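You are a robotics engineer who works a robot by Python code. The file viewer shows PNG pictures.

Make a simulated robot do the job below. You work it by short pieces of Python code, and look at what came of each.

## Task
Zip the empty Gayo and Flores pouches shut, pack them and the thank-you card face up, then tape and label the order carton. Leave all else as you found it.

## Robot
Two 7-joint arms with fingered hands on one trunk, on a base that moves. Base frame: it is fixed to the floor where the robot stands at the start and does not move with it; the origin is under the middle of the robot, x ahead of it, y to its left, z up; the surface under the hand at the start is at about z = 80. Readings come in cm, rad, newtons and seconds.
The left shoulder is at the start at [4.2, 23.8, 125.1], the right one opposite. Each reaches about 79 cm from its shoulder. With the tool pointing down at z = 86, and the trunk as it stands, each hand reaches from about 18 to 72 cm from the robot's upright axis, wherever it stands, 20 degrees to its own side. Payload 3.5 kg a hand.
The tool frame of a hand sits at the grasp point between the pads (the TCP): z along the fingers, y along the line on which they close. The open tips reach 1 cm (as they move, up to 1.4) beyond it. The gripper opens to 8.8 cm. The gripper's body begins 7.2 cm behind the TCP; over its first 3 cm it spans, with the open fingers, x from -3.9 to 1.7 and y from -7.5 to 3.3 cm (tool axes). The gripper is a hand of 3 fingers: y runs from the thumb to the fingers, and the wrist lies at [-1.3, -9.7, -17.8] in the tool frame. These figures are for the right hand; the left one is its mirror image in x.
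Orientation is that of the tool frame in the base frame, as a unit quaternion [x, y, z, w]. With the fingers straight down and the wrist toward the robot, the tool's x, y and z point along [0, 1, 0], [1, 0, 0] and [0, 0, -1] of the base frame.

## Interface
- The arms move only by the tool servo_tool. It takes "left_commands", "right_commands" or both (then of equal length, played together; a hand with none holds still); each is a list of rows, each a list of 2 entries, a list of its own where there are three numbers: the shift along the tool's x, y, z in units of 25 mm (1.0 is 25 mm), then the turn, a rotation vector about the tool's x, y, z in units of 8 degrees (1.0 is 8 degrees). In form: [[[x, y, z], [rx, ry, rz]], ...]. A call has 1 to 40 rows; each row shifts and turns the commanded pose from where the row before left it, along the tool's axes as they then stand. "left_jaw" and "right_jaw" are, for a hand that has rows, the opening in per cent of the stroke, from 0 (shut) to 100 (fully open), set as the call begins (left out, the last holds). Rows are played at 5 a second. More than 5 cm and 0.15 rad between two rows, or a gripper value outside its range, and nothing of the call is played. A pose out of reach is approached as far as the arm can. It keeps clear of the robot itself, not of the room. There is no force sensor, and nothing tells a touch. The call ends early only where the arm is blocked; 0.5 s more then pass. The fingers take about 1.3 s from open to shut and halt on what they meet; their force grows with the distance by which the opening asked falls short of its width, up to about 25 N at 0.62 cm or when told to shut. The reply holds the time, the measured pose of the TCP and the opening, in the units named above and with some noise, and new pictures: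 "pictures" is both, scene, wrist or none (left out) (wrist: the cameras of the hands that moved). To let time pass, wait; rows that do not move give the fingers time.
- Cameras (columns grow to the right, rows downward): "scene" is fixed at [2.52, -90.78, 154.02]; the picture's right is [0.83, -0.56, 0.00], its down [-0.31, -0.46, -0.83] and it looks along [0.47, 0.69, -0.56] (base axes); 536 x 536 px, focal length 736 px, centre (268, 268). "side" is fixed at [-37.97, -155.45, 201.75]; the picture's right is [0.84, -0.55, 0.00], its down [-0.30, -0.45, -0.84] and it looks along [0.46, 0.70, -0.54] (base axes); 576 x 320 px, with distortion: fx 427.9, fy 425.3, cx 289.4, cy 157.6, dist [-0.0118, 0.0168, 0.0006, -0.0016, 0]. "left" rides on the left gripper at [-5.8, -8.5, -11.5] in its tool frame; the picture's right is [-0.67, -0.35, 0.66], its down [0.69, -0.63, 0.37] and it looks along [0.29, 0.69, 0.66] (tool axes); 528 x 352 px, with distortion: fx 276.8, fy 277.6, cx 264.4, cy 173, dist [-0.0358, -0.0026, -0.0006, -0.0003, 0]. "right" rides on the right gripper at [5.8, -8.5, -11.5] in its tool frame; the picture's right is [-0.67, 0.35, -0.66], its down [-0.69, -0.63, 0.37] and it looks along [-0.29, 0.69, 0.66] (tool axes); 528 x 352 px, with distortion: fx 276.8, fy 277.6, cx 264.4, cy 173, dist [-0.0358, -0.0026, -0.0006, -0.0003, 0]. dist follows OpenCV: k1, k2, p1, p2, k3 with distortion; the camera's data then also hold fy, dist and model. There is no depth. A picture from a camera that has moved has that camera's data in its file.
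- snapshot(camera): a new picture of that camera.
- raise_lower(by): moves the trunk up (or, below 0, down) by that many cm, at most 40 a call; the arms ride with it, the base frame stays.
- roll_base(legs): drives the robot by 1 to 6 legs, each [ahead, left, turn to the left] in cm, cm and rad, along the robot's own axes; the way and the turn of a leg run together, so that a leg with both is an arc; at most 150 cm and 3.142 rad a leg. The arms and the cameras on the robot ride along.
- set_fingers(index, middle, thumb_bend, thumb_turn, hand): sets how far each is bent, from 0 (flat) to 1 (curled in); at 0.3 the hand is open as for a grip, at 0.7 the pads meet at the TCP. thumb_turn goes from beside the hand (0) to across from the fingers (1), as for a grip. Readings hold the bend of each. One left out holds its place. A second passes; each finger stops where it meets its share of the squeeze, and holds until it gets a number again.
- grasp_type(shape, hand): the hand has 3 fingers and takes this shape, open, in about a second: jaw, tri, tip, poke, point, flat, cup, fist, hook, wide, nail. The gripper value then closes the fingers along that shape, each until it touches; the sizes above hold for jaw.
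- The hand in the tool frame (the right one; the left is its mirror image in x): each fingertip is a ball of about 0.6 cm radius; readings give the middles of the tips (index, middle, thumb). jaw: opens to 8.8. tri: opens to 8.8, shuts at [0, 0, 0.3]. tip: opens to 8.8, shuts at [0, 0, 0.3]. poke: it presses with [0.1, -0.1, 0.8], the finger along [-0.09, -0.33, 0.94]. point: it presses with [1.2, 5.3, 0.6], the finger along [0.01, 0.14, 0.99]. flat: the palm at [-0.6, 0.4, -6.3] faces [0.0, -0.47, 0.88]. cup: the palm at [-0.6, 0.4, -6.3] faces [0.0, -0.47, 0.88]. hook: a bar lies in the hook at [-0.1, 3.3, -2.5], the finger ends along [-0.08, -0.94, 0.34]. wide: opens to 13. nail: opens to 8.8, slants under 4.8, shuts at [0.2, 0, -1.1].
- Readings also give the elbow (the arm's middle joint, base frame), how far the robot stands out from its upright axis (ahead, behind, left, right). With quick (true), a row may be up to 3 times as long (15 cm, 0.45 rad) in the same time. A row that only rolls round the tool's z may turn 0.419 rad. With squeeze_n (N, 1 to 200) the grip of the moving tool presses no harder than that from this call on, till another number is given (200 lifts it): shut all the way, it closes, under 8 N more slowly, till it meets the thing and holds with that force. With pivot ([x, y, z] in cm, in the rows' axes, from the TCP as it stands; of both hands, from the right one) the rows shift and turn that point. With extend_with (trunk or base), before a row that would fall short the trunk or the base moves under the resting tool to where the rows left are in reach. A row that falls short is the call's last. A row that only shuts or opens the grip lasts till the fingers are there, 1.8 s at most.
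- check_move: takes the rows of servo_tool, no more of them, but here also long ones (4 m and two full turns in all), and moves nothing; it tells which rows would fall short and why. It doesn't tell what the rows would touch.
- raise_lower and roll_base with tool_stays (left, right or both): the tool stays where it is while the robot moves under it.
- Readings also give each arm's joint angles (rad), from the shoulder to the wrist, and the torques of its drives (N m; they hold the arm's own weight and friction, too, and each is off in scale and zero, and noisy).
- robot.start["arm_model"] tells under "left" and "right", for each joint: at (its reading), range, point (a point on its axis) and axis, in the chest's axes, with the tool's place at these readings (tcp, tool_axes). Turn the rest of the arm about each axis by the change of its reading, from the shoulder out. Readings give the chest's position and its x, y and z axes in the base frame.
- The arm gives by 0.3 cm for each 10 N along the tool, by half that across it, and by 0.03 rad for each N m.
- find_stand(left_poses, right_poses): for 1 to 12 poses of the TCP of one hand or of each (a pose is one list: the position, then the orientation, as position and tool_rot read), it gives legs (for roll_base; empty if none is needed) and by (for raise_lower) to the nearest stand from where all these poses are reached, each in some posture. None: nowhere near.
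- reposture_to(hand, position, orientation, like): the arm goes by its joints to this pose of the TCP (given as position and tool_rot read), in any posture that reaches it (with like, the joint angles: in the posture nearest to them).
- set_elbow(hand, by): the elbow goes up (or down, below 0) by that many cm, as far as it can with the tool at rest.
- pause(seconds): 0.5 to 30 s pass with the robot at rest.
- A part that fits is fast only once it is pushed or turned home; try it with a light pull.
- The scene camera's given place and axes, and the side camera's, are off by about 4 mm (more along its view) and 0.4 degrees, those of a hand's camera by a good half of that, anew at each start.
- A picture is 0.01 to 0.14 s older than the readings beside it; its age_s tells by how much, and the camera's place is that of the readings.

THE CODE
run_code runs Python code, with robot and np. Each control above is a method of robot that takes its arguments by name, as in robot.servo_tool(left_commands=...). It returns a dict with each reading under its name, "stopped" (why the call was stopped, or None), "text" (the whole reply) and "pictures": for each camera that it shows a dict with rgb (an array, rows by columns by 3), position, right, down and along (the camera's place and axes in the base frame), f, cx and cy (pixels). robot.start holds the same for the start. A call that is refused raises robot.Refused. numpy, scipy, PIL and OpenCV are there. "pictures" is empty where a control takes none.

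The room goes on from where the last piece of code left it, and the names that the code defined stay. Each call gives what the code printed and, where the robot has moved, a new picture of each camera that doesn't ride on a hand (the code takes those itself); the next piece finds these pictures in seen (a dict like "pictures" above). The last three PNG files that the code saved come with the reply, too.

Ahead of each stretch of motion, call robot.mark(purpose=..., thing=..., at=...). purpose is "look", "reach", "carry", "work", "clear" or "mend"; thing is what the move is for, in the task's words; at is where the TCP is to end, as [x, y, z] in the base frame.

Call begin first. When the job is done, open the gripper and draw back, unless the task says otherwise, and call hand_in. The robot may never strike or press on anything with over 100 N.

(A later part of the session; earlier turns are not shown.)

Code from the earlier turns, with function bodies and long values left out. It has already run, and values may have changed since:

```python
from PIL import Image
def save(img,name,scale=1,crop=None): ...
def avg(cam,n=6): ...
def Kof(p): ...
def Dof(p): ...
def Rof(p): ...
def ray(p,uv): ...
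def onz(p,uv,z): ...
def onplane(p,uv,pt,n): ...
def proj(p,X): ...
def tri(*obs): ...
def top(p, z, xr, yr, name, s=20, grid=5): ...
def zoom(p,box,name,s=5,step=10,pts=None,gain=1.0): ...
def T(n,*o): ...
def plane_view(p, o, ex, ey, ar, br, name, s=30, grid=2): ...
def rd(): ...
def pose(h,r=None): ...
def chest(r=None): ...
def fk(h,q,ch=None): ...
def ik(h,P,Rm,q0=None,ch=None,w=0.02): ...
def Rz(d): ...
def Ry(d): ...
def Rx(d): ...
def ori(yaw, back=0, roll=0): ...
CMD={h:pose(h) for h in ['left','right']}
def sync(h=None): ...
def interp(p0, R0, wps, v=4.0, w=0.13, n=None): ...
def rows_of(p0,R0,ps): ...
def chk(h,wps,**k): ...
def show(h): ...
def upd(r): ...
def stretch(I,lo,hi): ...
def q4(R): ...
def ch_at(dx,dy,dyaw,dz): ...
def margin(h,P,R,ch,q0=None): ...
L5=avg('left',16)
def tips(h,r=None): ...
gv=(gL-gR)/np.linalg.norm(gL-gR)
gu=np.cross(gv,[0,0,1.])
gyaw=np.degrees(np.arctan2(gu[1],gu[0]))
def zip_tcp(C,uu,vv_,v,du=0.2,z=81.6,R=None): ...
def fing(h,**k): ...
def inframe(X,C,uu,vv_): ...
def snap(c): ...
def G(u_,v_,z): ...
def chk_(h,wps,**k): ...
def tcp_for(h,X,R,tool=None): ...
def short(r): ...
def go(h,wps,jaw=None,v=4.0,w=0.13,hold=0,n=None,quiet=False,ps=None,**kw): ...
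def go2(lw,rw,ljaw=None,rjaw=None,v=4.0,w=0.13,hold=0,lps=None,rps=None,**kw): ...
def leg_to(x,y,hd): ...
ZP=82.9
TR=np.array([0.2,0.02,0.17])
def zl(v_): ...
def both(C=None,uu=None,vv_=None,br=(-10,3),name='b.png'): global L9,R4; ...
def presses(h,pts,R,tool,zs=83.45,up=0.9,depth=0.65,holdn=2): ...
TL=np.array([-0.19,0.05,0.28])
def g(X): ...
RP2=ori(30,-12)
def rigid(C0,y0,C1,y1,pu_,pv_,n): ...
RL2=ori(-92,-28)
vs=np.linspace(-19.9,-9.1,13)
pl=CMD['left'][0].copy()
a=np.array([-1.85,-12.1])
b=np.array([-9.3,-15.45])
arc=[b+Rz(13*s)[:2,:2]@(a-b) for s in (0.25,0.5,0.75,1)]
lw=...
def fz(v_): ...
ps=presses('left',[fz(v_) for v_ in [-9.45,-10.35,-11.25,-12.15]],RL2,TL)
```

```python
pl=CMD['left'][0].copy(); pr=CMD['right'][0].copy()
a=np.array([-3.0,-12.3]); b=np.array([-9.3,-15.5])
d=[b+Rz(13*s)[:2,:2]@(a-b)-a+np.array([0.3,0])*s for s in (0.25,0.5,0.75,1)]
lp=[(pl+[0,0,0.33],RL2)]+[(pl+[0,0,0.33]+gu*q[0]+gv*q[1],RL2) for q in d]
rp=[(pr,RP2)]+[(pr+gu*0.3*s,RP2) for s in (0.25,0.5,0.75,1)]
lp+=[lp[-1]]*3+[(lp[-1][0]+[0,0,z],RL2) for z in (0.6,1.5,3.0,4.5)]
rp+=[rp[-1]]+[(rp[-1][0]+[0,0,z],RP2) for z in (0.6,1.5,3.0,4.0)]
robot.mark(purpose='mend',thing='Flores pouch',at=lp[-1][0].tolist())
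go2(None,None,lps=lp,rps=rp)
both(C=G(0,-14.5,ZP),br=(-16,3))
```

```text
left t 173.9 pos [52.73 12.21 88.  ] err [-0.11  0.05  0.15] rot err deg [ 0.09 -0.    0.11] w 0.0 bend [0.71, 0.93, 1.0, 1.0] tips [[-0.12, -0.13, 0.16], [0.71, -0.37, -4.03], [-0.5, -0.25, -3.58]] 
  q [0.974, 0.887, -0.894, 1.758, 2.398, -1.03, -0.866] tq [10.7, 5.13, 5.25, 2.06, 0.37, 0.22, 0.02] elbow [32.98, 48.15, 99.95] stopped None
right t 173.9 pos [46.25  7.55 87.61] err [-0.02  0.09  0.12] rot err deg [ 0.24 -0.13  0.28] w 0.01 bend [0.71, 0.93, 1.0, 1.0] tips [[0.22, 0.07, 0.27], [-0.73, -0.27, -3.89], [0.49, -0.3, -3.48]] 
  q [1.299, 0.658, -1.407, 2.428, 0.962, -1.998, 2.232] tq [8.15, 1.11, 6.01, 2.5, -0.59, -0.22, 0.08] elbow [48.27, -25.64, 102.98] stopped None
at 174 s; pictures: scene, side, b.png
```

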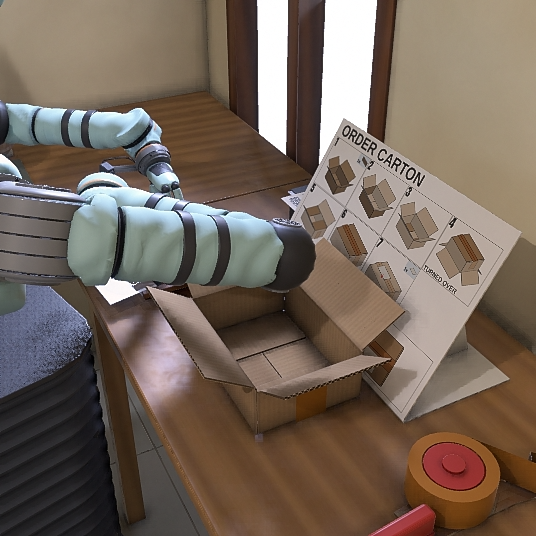

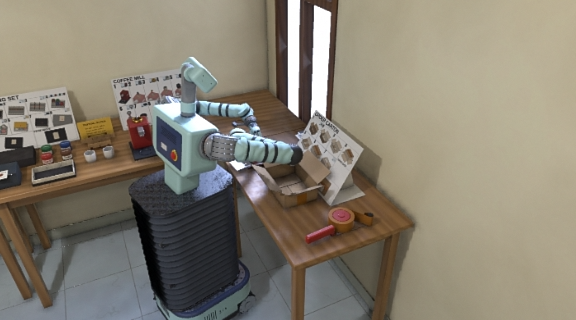

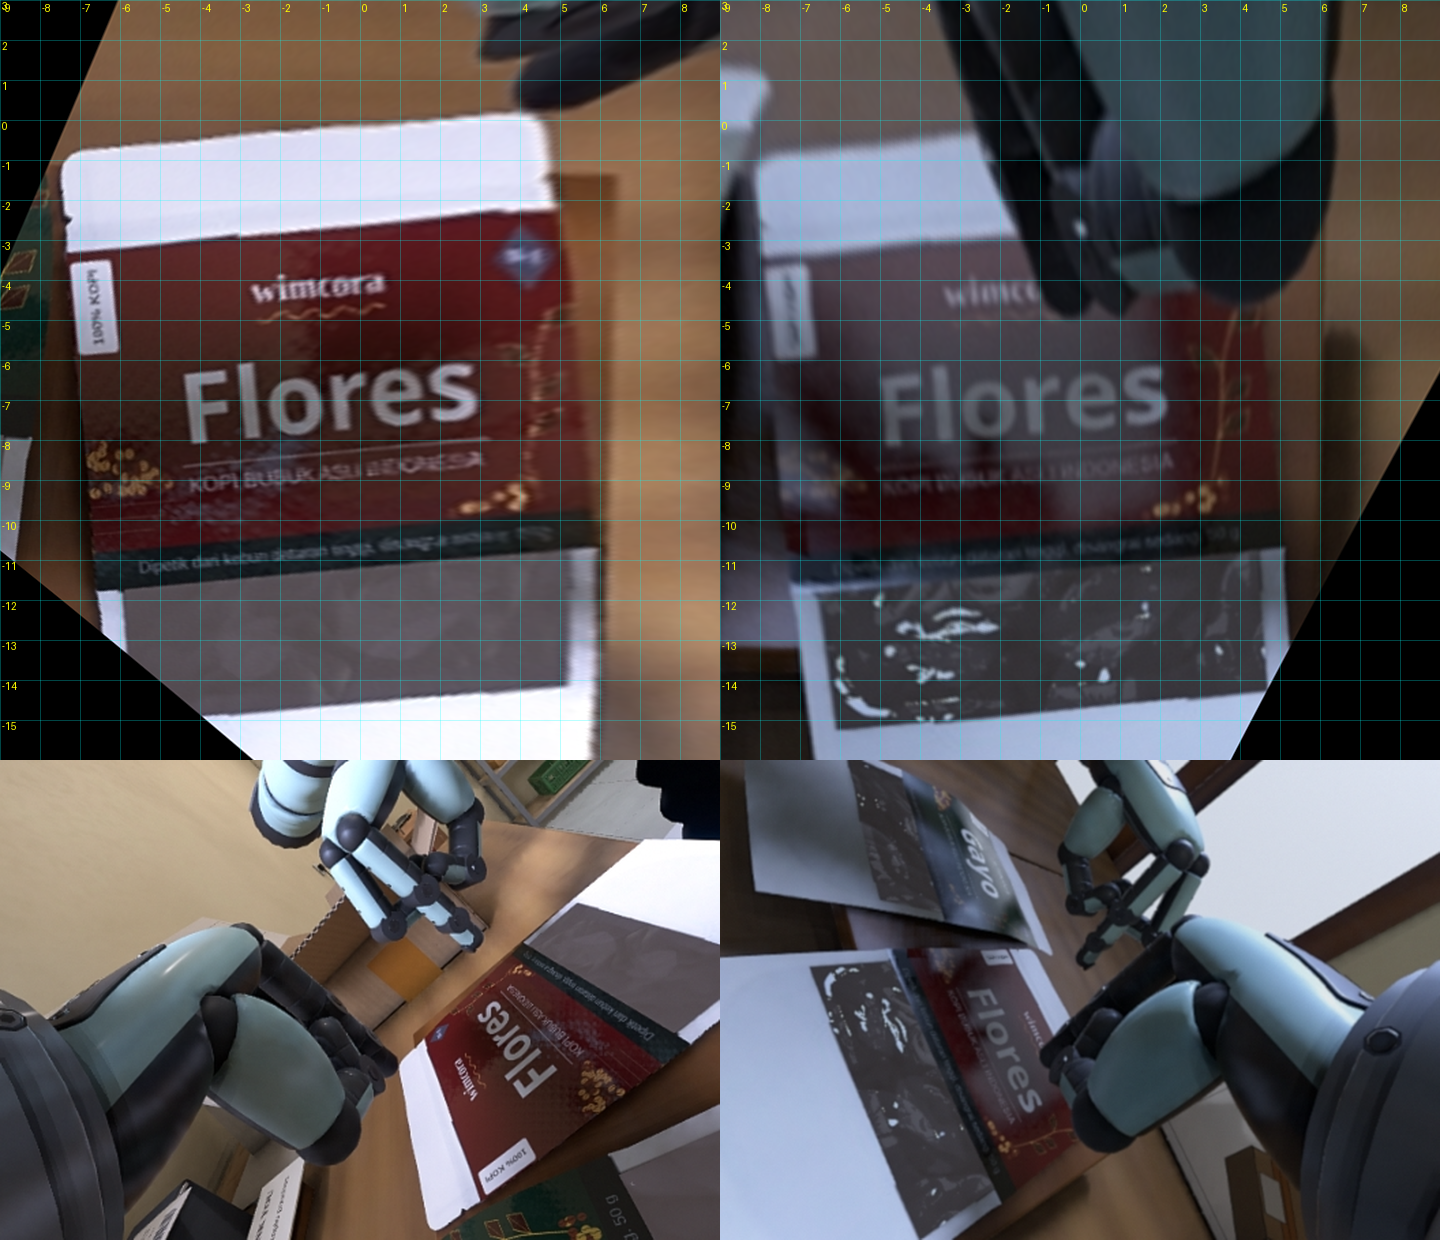

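```python
robot.mark(purpose='reach',thing='Flores pouch',at=[59.5,13,85])
lg=leg_to(10.8,-4,-0.07); print(lg)
go2([(CMD['left'][0]+[2,4,6],ori(-75,-15))],[(CMD['right'][0]+[0,0,2],RP2)])
r=upd(robot.roll_base(legs=[lg],tool_stays='both')); sync(); print(r['stopped'],short(r),r['robot x, y, heading'])
r=upd(robot.grasp_type(shape='jaw',hand='left'))
RZ=ori(gyaw+3,55)
wp=[((58,16,93),ori(-35,25)),(G(4.5,-9.5,88),RZ),(G(4.0,-9.5,84.8),RZ,1.5)]
print(chk_('left',wp)); show('right')
```

```text
[1.075244345136637, -7.079691090478185, -0.19]
left t 175.1 pos [54.74 15.99 93.98] err [-0.1  -0.17  0.13] rot err deg [ 0.03  0.12 -0.06] w 0.0 bend [0.71, 0.93, 1.0, 1.0] tips [[-0.12, -0.13, 0.16], [0.71, -0.37, -4.03], [-0.5, -0.25, -3.58]] 
  q [1.239, 1.127, -1.038, 1.951, 2.11, -0.862, -0.328] tq [10.41, 5.21, 5.71, 0.99, 0.19, 0.39, 0.02] elbow [33.12, 51.17, 109.22] stopped None
right t 175.1 pos [46.33  7.55 89.52] err [0.06 0.09 0.03] rot err deg [ 0.24 -0.13  0.28] w 0.01 bend [0.71, 0.93, 1.0, 1.0] tips [[0.22, 0.07, 0.27], [-0.73, -0.27, -3.89], [0.49, -0.3, -3.48]] 
  q [1.335, 0.663, -1.36, 2.456, 1.052, -2.044, 2.255] tq [8.8, 1.04, 6.17, 2.51, -0.55, -0.24, 0.06] elbow [48.89, -25.46, 104.43] stopped None
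None [] [10.85, -3.93, -0.063]
every row is in reach
right t 178.6 pos [46.22  7.75 89.68] err [ 0.    0.05 -0.02] rot err deg [0. 0. 0.] w 0.01 bend [0.71, 0.93, 1.0, 1.0] tips [[0.22, 0.07, 0.27], [-0.73, -0.27, -3.89], [0.49, -0.3, -3.48]] 
  q [1.457, 0.253, -1.377, 2.114, 1.038, -1.941, 2.131] tq [8.85, 0.37, 7.13, 2.06, -0.55, -0.18, 0.02] elbow [46.26, -26.75, 103.86] stopped None
at 179 s; pictures: scene, side
```

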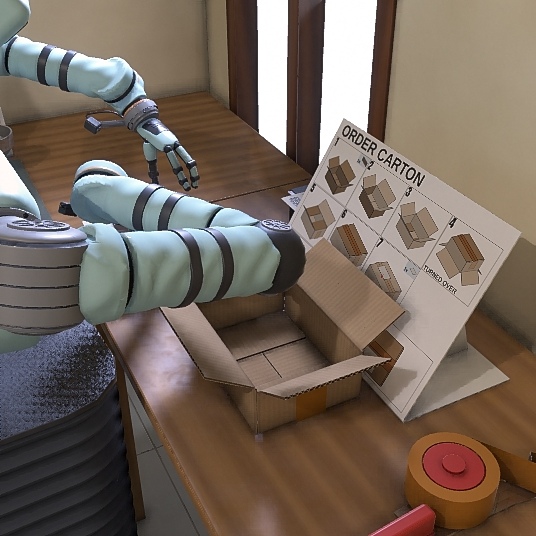

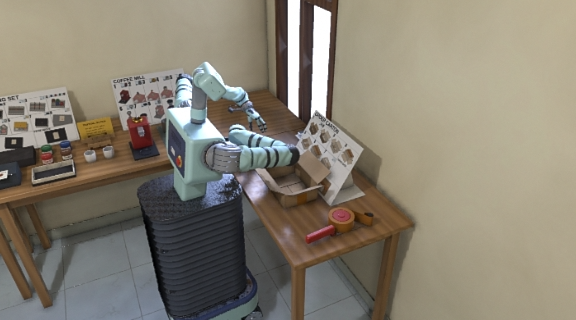

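```python
wp[-1]=(G(3.7,-9.2,84.0),RZ,1.5)
go('left',wp,jaw=20,w=0.145)
L10=avg('left',16); save(L10['rgb'],'a.png',2.5)
fC=G(-2.75,-13.2,ZP); fu=Rz(5)@gu; fv=Rz(5)@gv
J=Image.new('RGB',(1260,900))
J.paste(plane_view(L5,G(0,0,82.45),-gv,gu,(-7,7),(-1,4),None,s=90,grid=0),(0,0)); J.paste(plane_view(L10,fC,-fv,fu,(-7,7),(-1,4),None,s=90,grid=0),(0,450)); J.save('b.png')
```

```text
left t 182.9 pos [59.7  12.72 83.87] err [-0.1  -0.04 -0.13] rot err deg [-0.15  0.27 -0.09] w 1.88 bend [0.62, 0.62, 0.61, 1.0] tips [[-0.46, 1.51, 0.38], [0.94, 1.36, 0.23], [-0.07, -1.58, 0.15]] 
  q [1.508, 0.899, -1.518, 1.349, 2.393, -1.78, 1.279] tq [14.23, 5.74, 5.19, -0.24, 0.11, 0.02, 0.05] elbow [47.94, 31.04, 111.62] stopped None
at 183 s; pictures: scene, side, a.png, b.png
```

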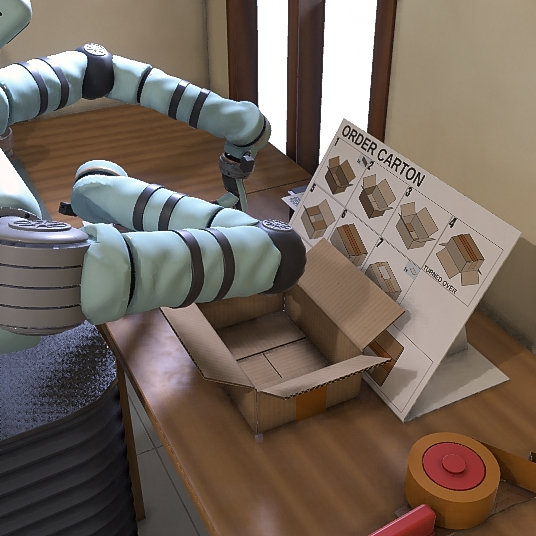

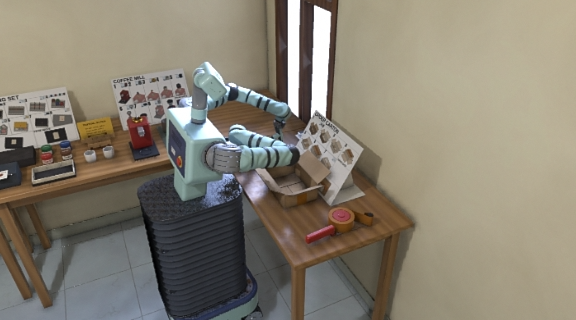

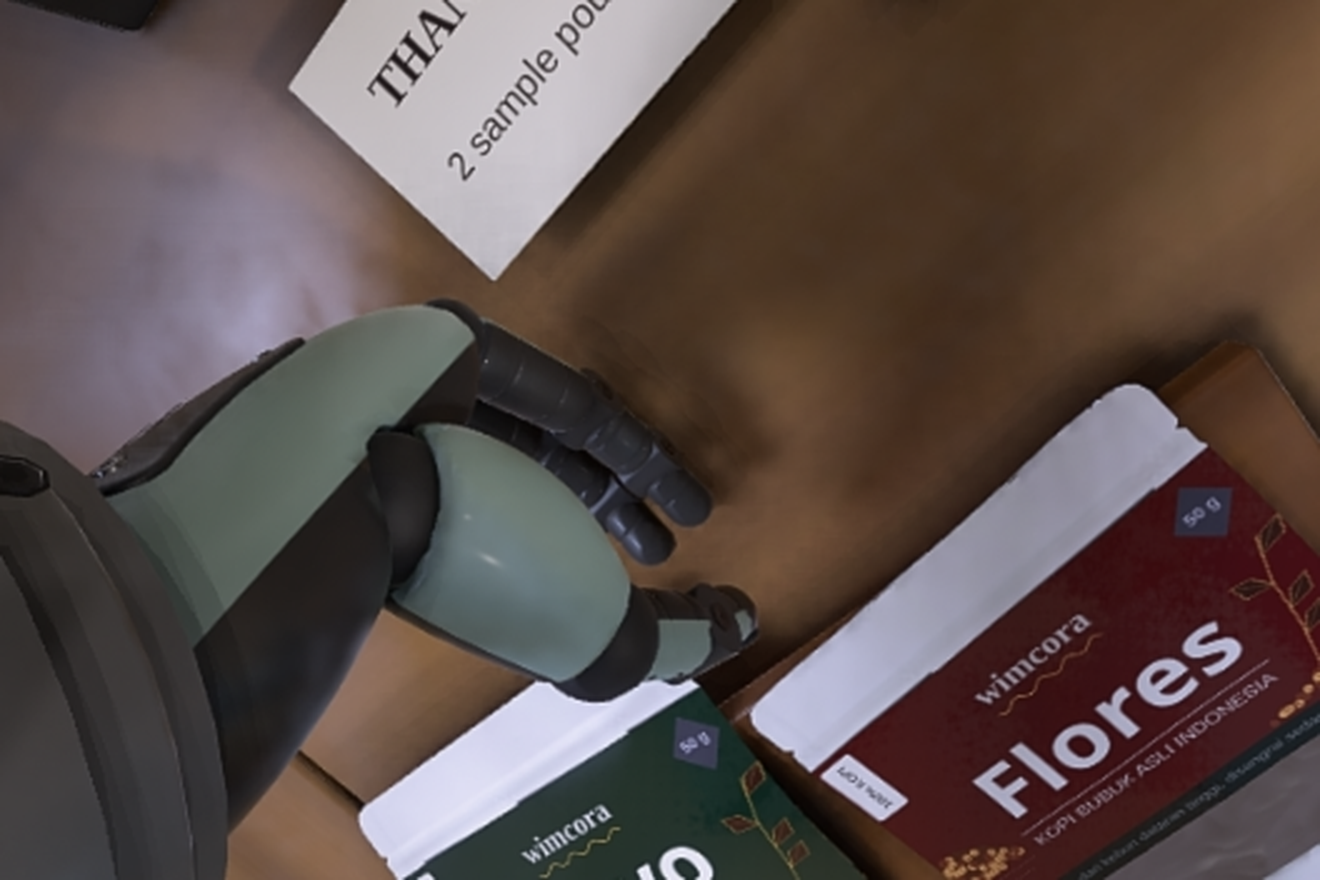

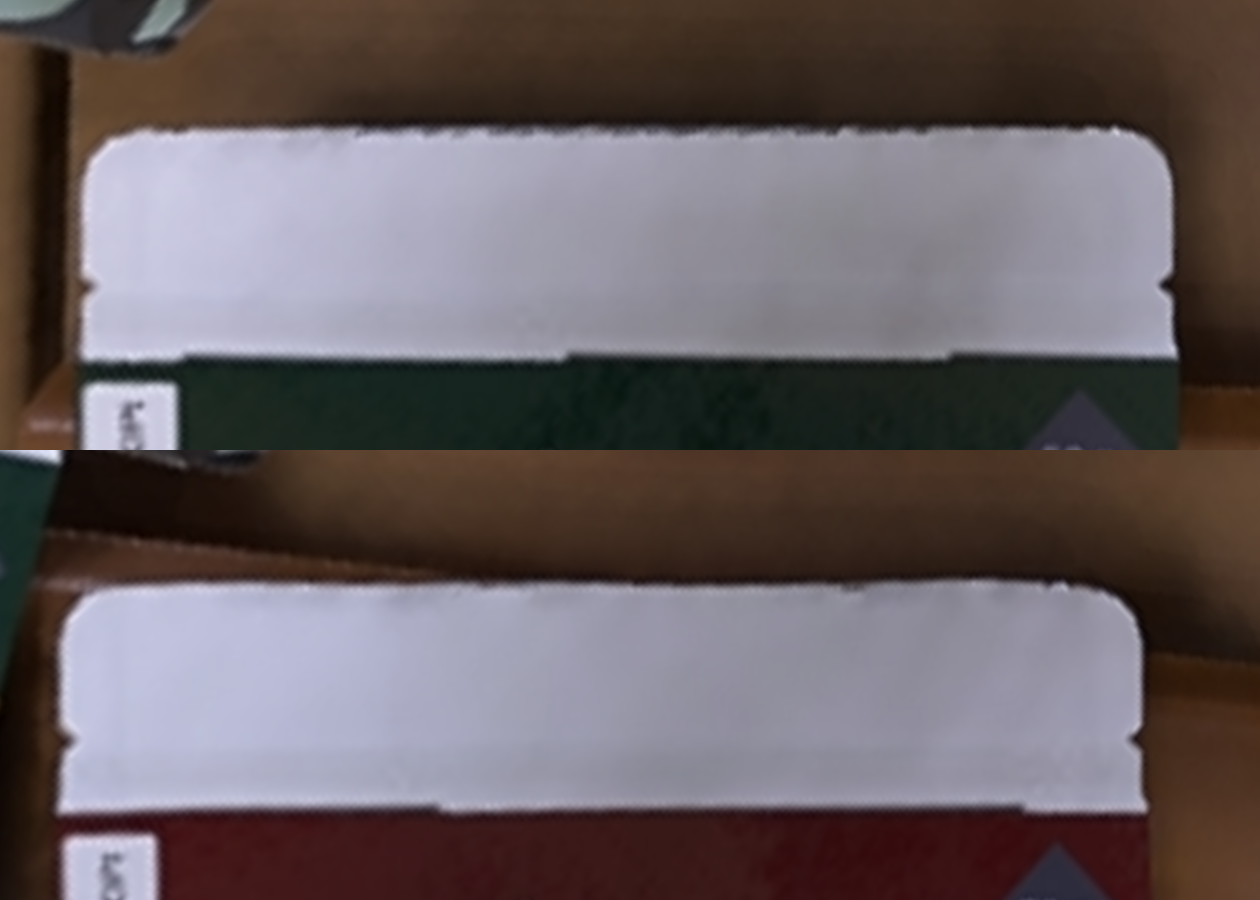

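```python
def strip(p,C,uu,vv_,b=(1.8,3.2),lo=40,hi=230):
    I=plane_view(p,C,-vv_,uu,(-6.5,6.5),b,None,s=110,grid=0); return stretch(I,lo,hi)
a=strip(L5,G(0,0,82.45),gu,gv); b=strip(L10,fC,fu,fv); c=strip(L10,G(0,0,82.3),gu,gv,b=(-0.6,3.2),hi=255)
J=Image.new('L',(a.width,a.height*2+c.height+20)); J.paste(a,(0,0)); J.paste(b,(0,a.height+10)); J.paste(c,(0,2*a.height+20)); J.save('a.png')
zoom(L10,(295,145,490,310),'b.png',s=7,gain=1.2)
zoom(L10,(135,260,310,352),'c.png',s=8,gain=1.0)
```

```text
at 183 s; pictures: a.png, b.png, c.png
```

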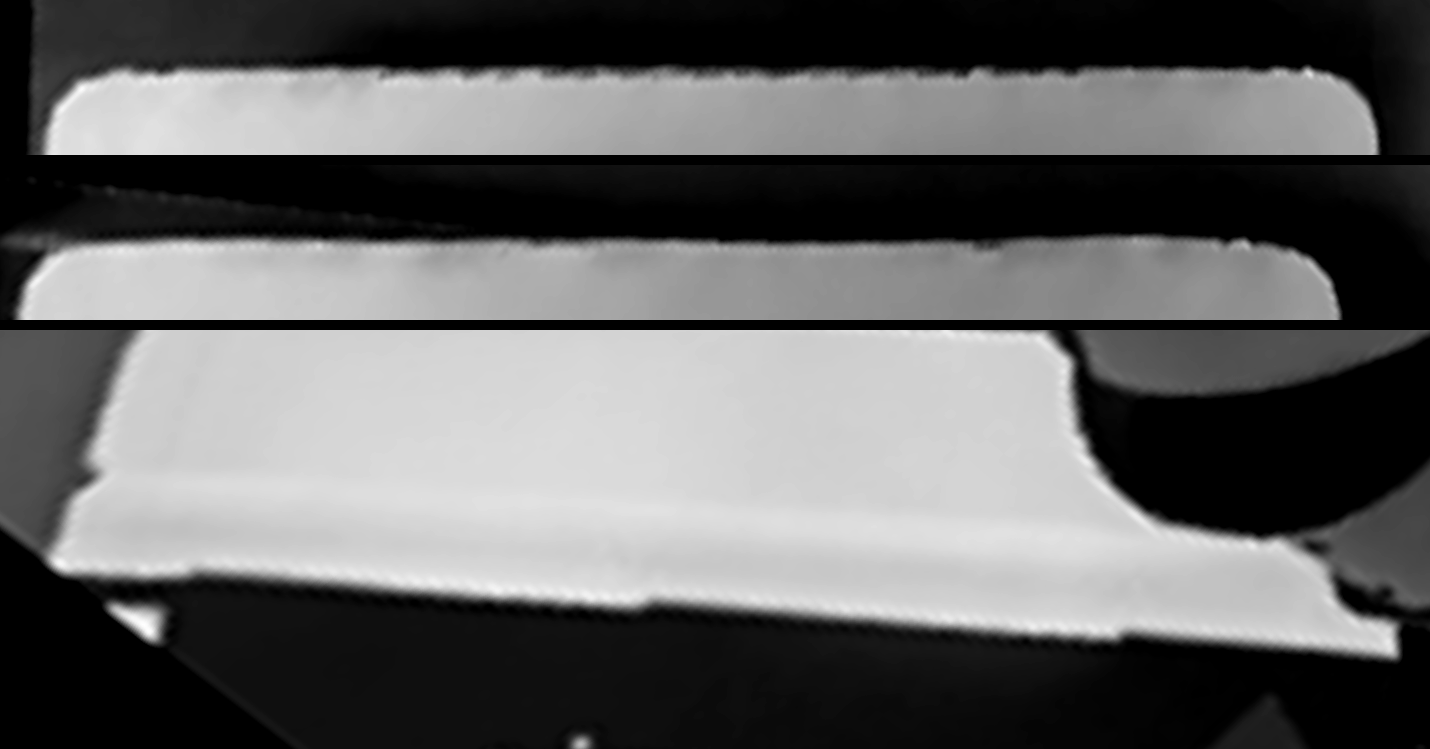

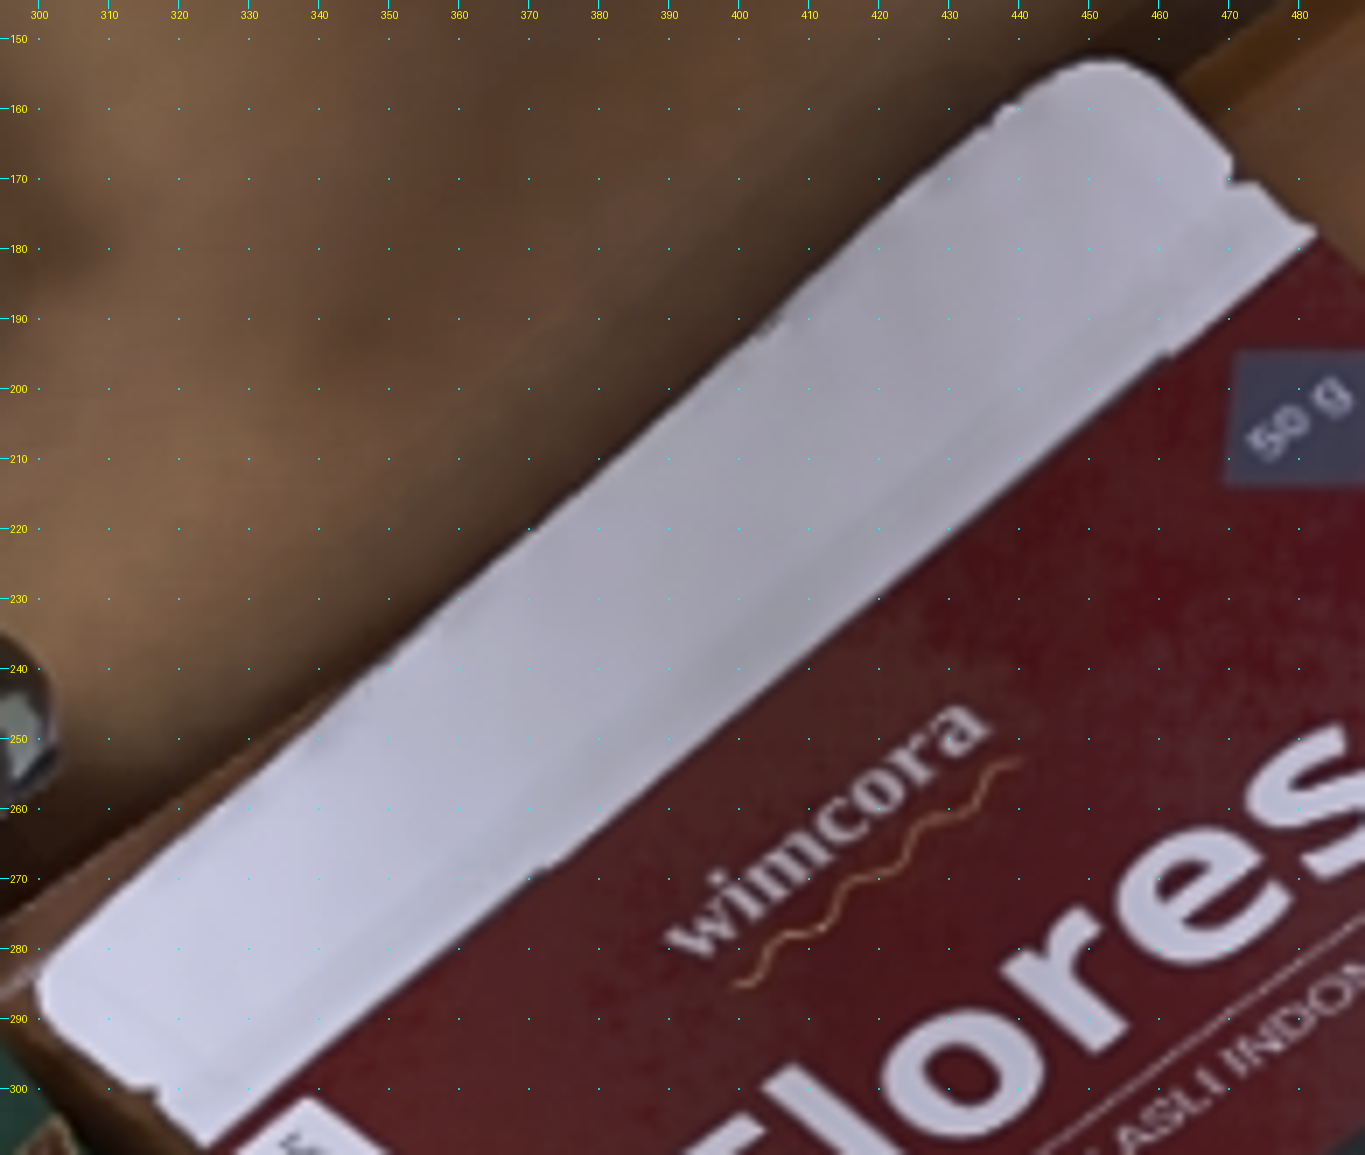

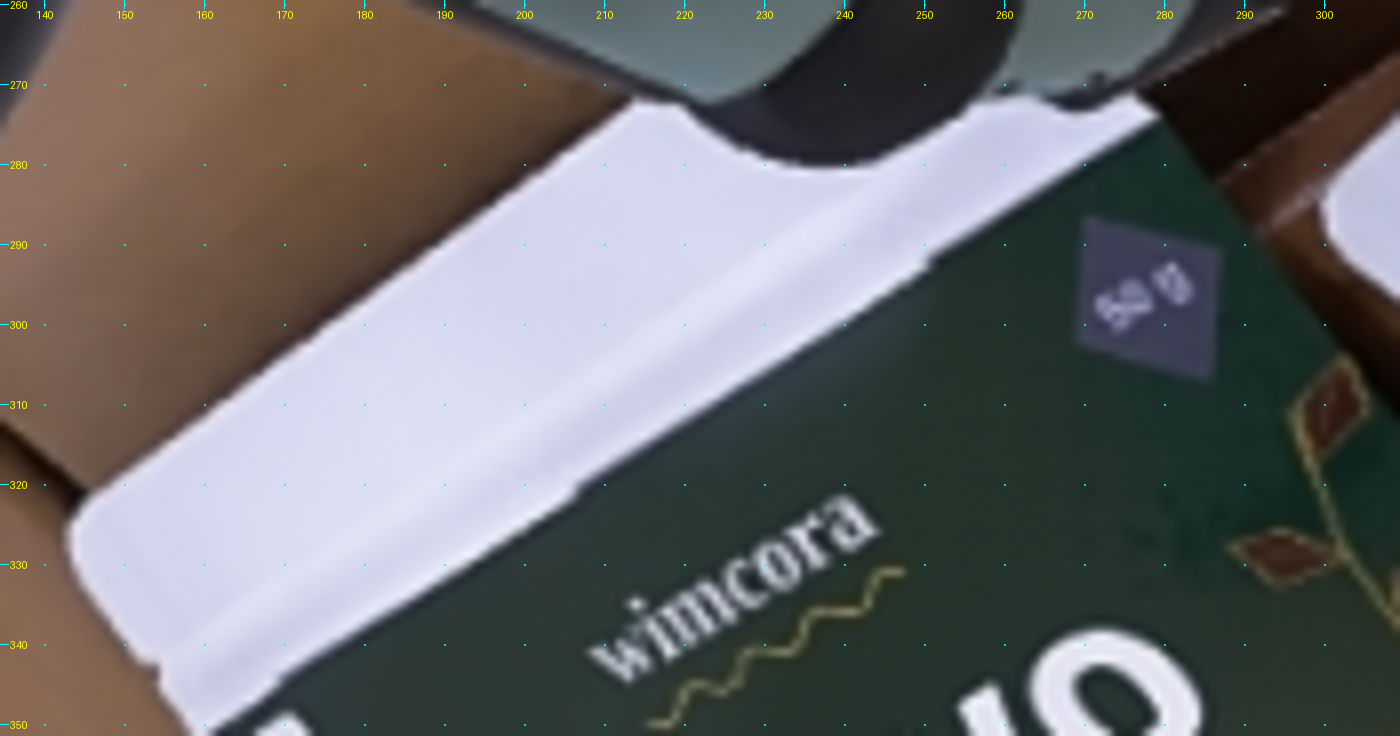

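```python
wl=onz(L10,(324,308.5),ZP); wr=onz(L10,(482.7,178),ZP)
def frame(wl,wr):
    v_=(wl-wr)/np.linalg.norm(wl-wr); return (wl+wr)/2,np.cross(v_,[0,0,1.]),v_
fC,fu,fv=frame(wl,wr); print(g(wl),g(wr),np.linalg.norm(wl-wr))
RP3=ori(30,-18)
ps=presses('right',[fC+fu*0.45+fv*v_ for v_ in [1.2]],RP3,TR,zs=83.5,depth=0.65)
pre=interp(*CMD['right'],[(ps[0][0]+[0,0,1.0],RP3,3)])
robot.mark(purpose='work',thing='Flores pouch zip',at=ps[-2][0].tolist())
go('right',None,ps=pre+ps[:-1])
print(inframe(tips('right')[0],fC,fu,fv))
La=snap('left')
go('right',None,ps=[(CMD['right'][0]+[0,0,1.6],RP3)],quiet=True)
Lb=snap('left')
J=Image.new('RGB',(1120,960))
J.paste(plane_view(La,fC,-fv,fu,(-7,7),(-2,4),None,s=80,grid=1),(0,0)); J.paste(plane_view(Lb,fC,-fv,fu,(-7,7),(-2,4),None,s=80,grid=1),(0,480)); J.save('b.png')
```

```text
[-3.35 -6.88 82.9 ] [ -2.28 -18.92  82.9 ] 12.087417296532703
right t 184.8 pos [53.5  10.55 83.68] err [ 0.06 -0.2   0.67] rot err deg [ 0.35 -0.62  0.32] w 0.01 bend [0.68, 0.93, 1.0, 1.0] tips [[0.14, 0.48, 0.38], [-0.73, -0.27, -3.89], [0.49, -0.3, -3.48]] 
  q [1.398, 0.211, -1.489, 1.789, 0.637, -1.518, 1.941] tq [2.98, 0.12, -3.42, 0.47, 3.76, 0.64, -0.16] elbow [45.3, -26.37, 101.73] stopped None
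[ 0.97  1.22 83.47]
at 186 s; pictures: scene, side, b.png
```

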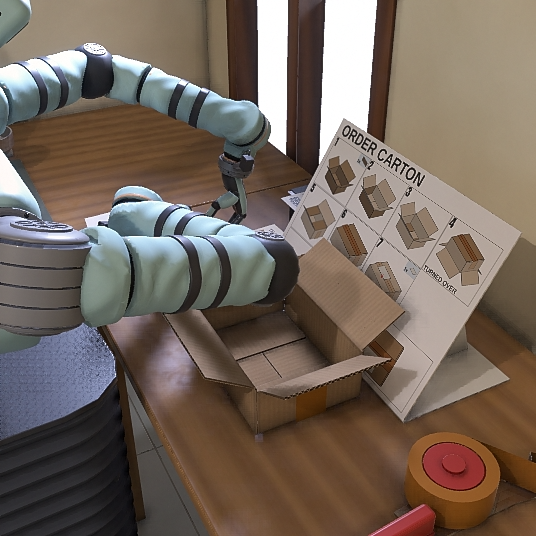

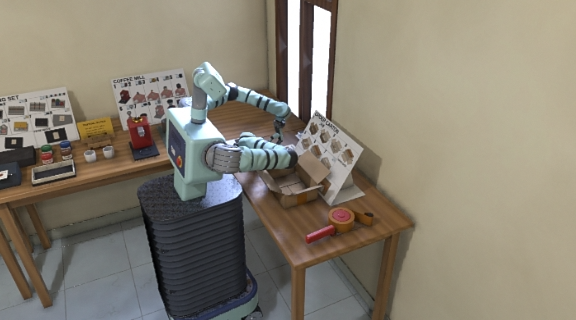

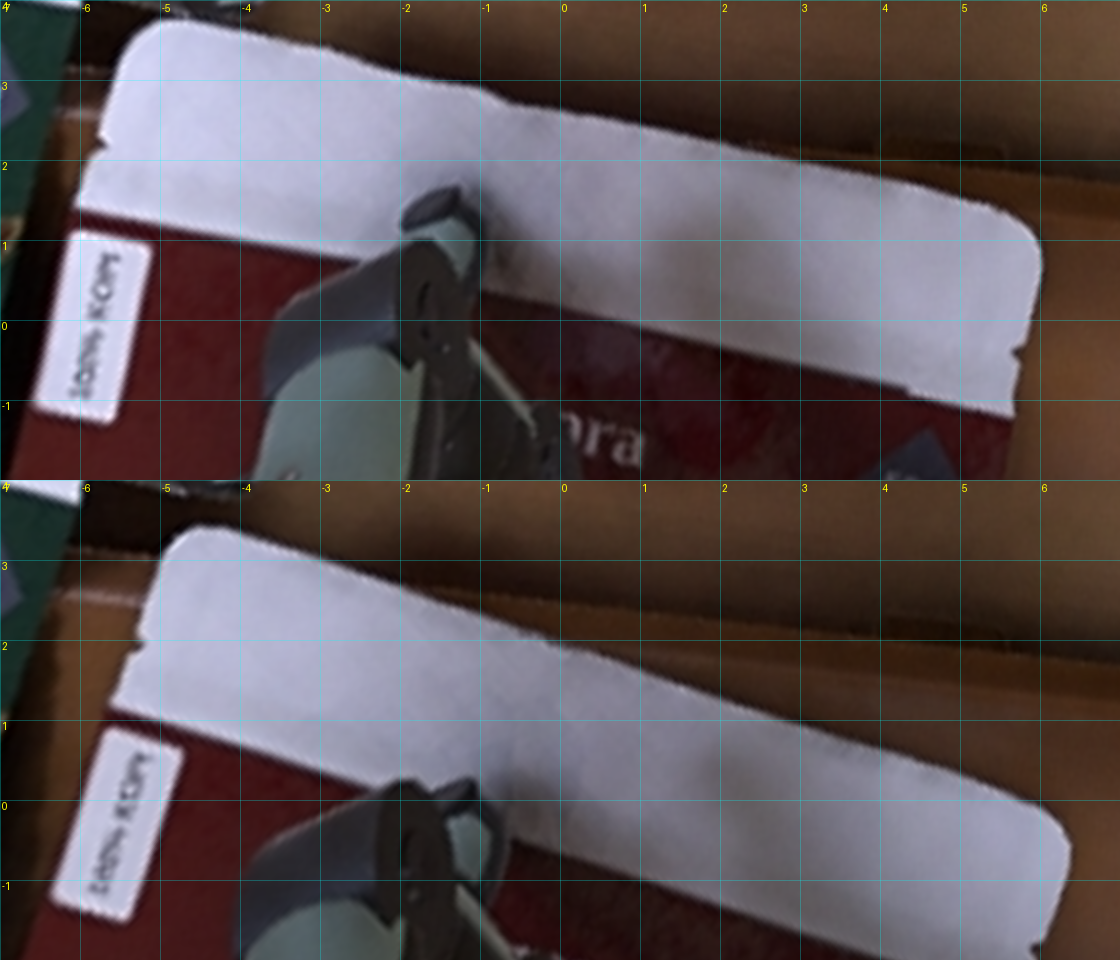

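```python
robot.mark(purpose='clear',thing='Flores pouch',at=[50,-30,104])
pr=CMD['right'][0].copy()
rw=[(pr+[-1,-1,8],RP3),((52,-10,104),ori(15,-15)),((52,-35,104),ori(0,-10))]
print(chk_('right',rw))
go('right',rw,v=4.5)
L11=avg('left',4); zoom(L11,(290,150,528,352),'a.png',s=6,gain=1.2)
save(L11['rgb'],'b.png',2.5)
```

```text
right hand would fall short: row 12 (row 12: joint 4, 6 at its end (1 is at the shoulder); short by 1.2 cm and 0.017 rad; another posture of the arm reaches the last pose; with extend_with the robot looks for a place from which the rows are in reach)
right t 190.1 pos [ 51.98 -35.   103.83] err [-0.02  0.   -0.17] rot err deg [-0.18 -0.23  0.15] w 0.01 bend [0.71, 0.93, 1.0, 1.0] tips [[0.19, -0.11, 0.22], [-0.73, -0.27, -3.89], [0.49, -0.3, -3.48]] 
  q [0.658, 0.843, 0.229, 2.456, 1.953, -2.601, 1.684] tq [6.81, 4.31, 3.57, 0.97, -0.28, 0.0, 0.09] elbow [30.24, -50.02, 96.25] stopped None
at 190 s; pictures: scene, side, a.png, b.png
```

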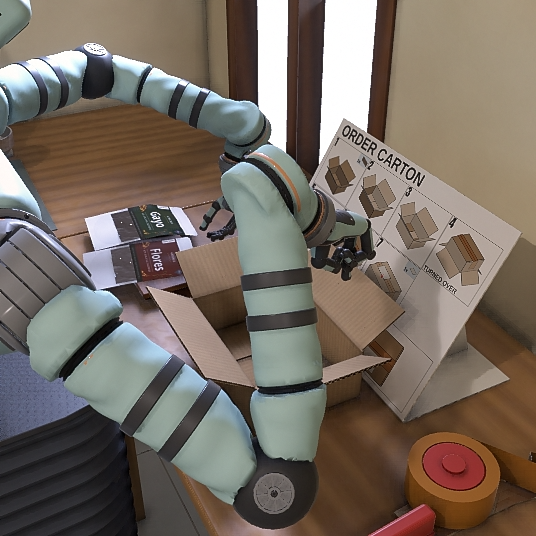

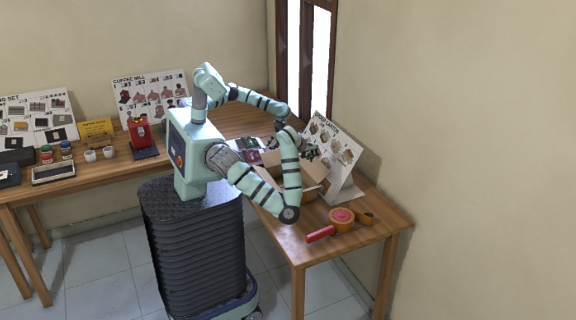

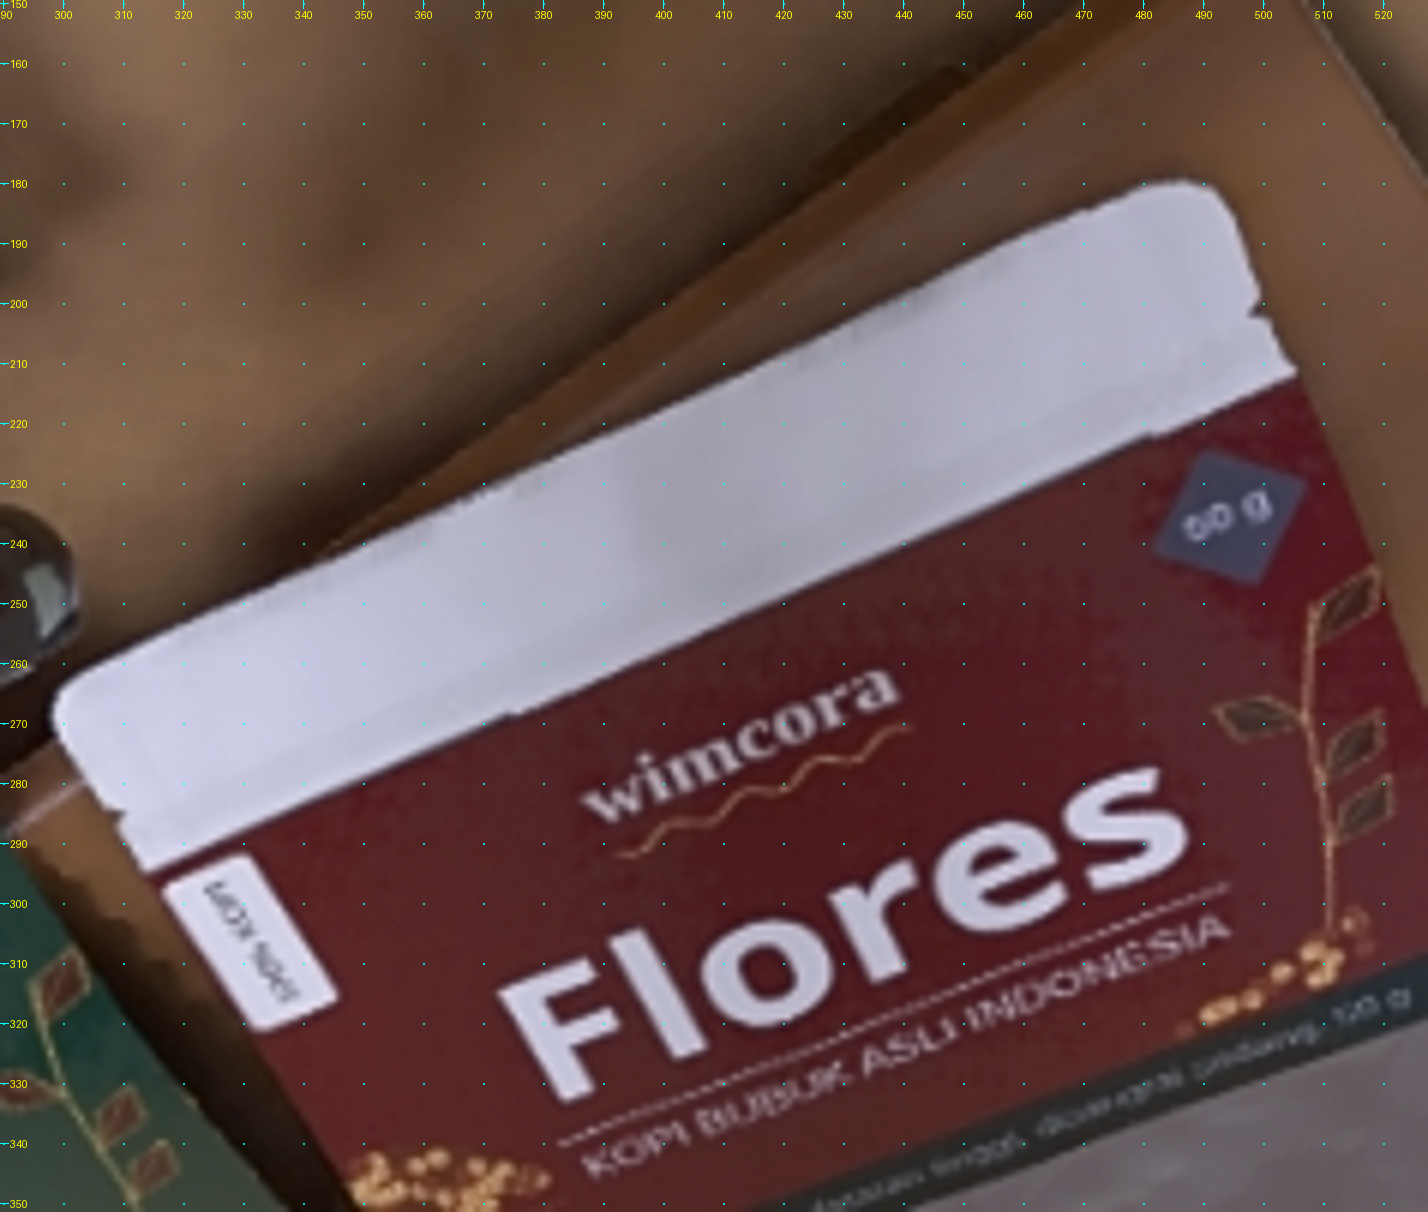

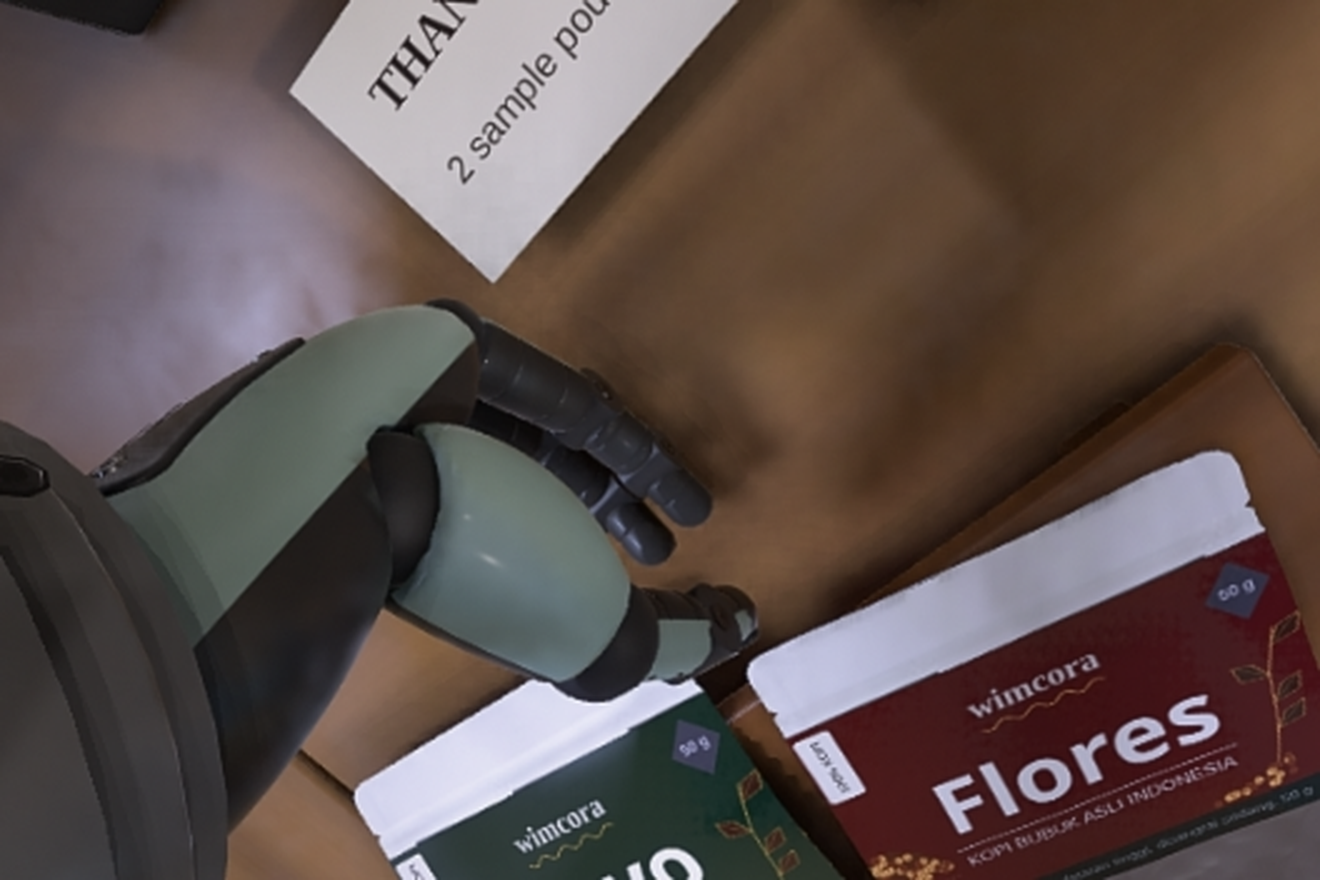

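```python
for z in (82.9,83.2,83.5):
    wl=onz(L11,(313.5,295),z); wr=onz(L11,(505.7,211.5),z); print(z,g(wl),g(wr),np.linalg.norm(wl-wr))
wl=onz(L11,(313.5,295),82.95); wr=onz(L11,(505.7,211.5),82.95)
fC,fu,fv=frame(wl,wr); fyaw=np.degrees(np.arctan2(fu[1],fu[0])); print(fyaw)
S7=snap('scene'); zoom(S7,(60,190,220,310),'c.png',s=8)
RT=ori(fyaw,1); TF=np.array([0.22,1.45,0.36])
ps=presses('left',[fC+fu*0.6+fv*v_ for v_ in [2.9,3.8]],RT,TF,zs=83.45,depth=0.8,up=1.0)
pl=CMD['left'][0].copy()
pre=interp(*CMD['left'],[(pl+[-1.5,0,3],ori(gyaw-3,35)),(ps[0][0]+[0,0,1.5],RT)],w=0.145)
go('left',None,ps=pre)
Lb=snap('left'); save(Lb['rgb'],'a.png',2.5)
plane_view(Lb,fC,-fv,fu,(-7,7),(-4,4),'b.png',s=80,grid=1)
print(inframe(tips('left'),fC,fu,fv))
```

```text
82.9 [-1.98 -7.3  82.9 ] [ -4.78 -19.04  82.9 ] 12.067446011086957
83.2 [-1.77 -7.46 83.2 ] [ -4.5  -18.95  83.2 ] 11.819654511885995
83.5 [-1.55 -7.61 83.5 ] [ -4.23 -18.87  83.5 ] 11.571863012685032
-19.408174899195146
left t 192.3 pos [52.51 12.3  86.35] err [ 0.03 -0.05  0.01] rot err deg [-0.01 -0.01  0.03] w 1.88 bend [0.62, 0.62, 0.61, 1.0] tips [[-0.46, 1.51, 0.38], [0.94, 1.36, 0.23], [-0.07, -1.58, 0.15]] 
  q [1.236, 1.389, -1.367, 2.468, 1.007, -1.288, 1.724] tq [8.19, 5.6, 4.21, 1.25, -0.08, 0.01, 0.04] elbow [37.74, 43.46, 112.84] stopped None
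[[ 0.71  2.18 85.94]
 [ 0.56  3.58 86.1 ]
 [-2.38  2.57 86.23]]
at 192 s; pictures: scene, side, c.png, a.png, b.png
```

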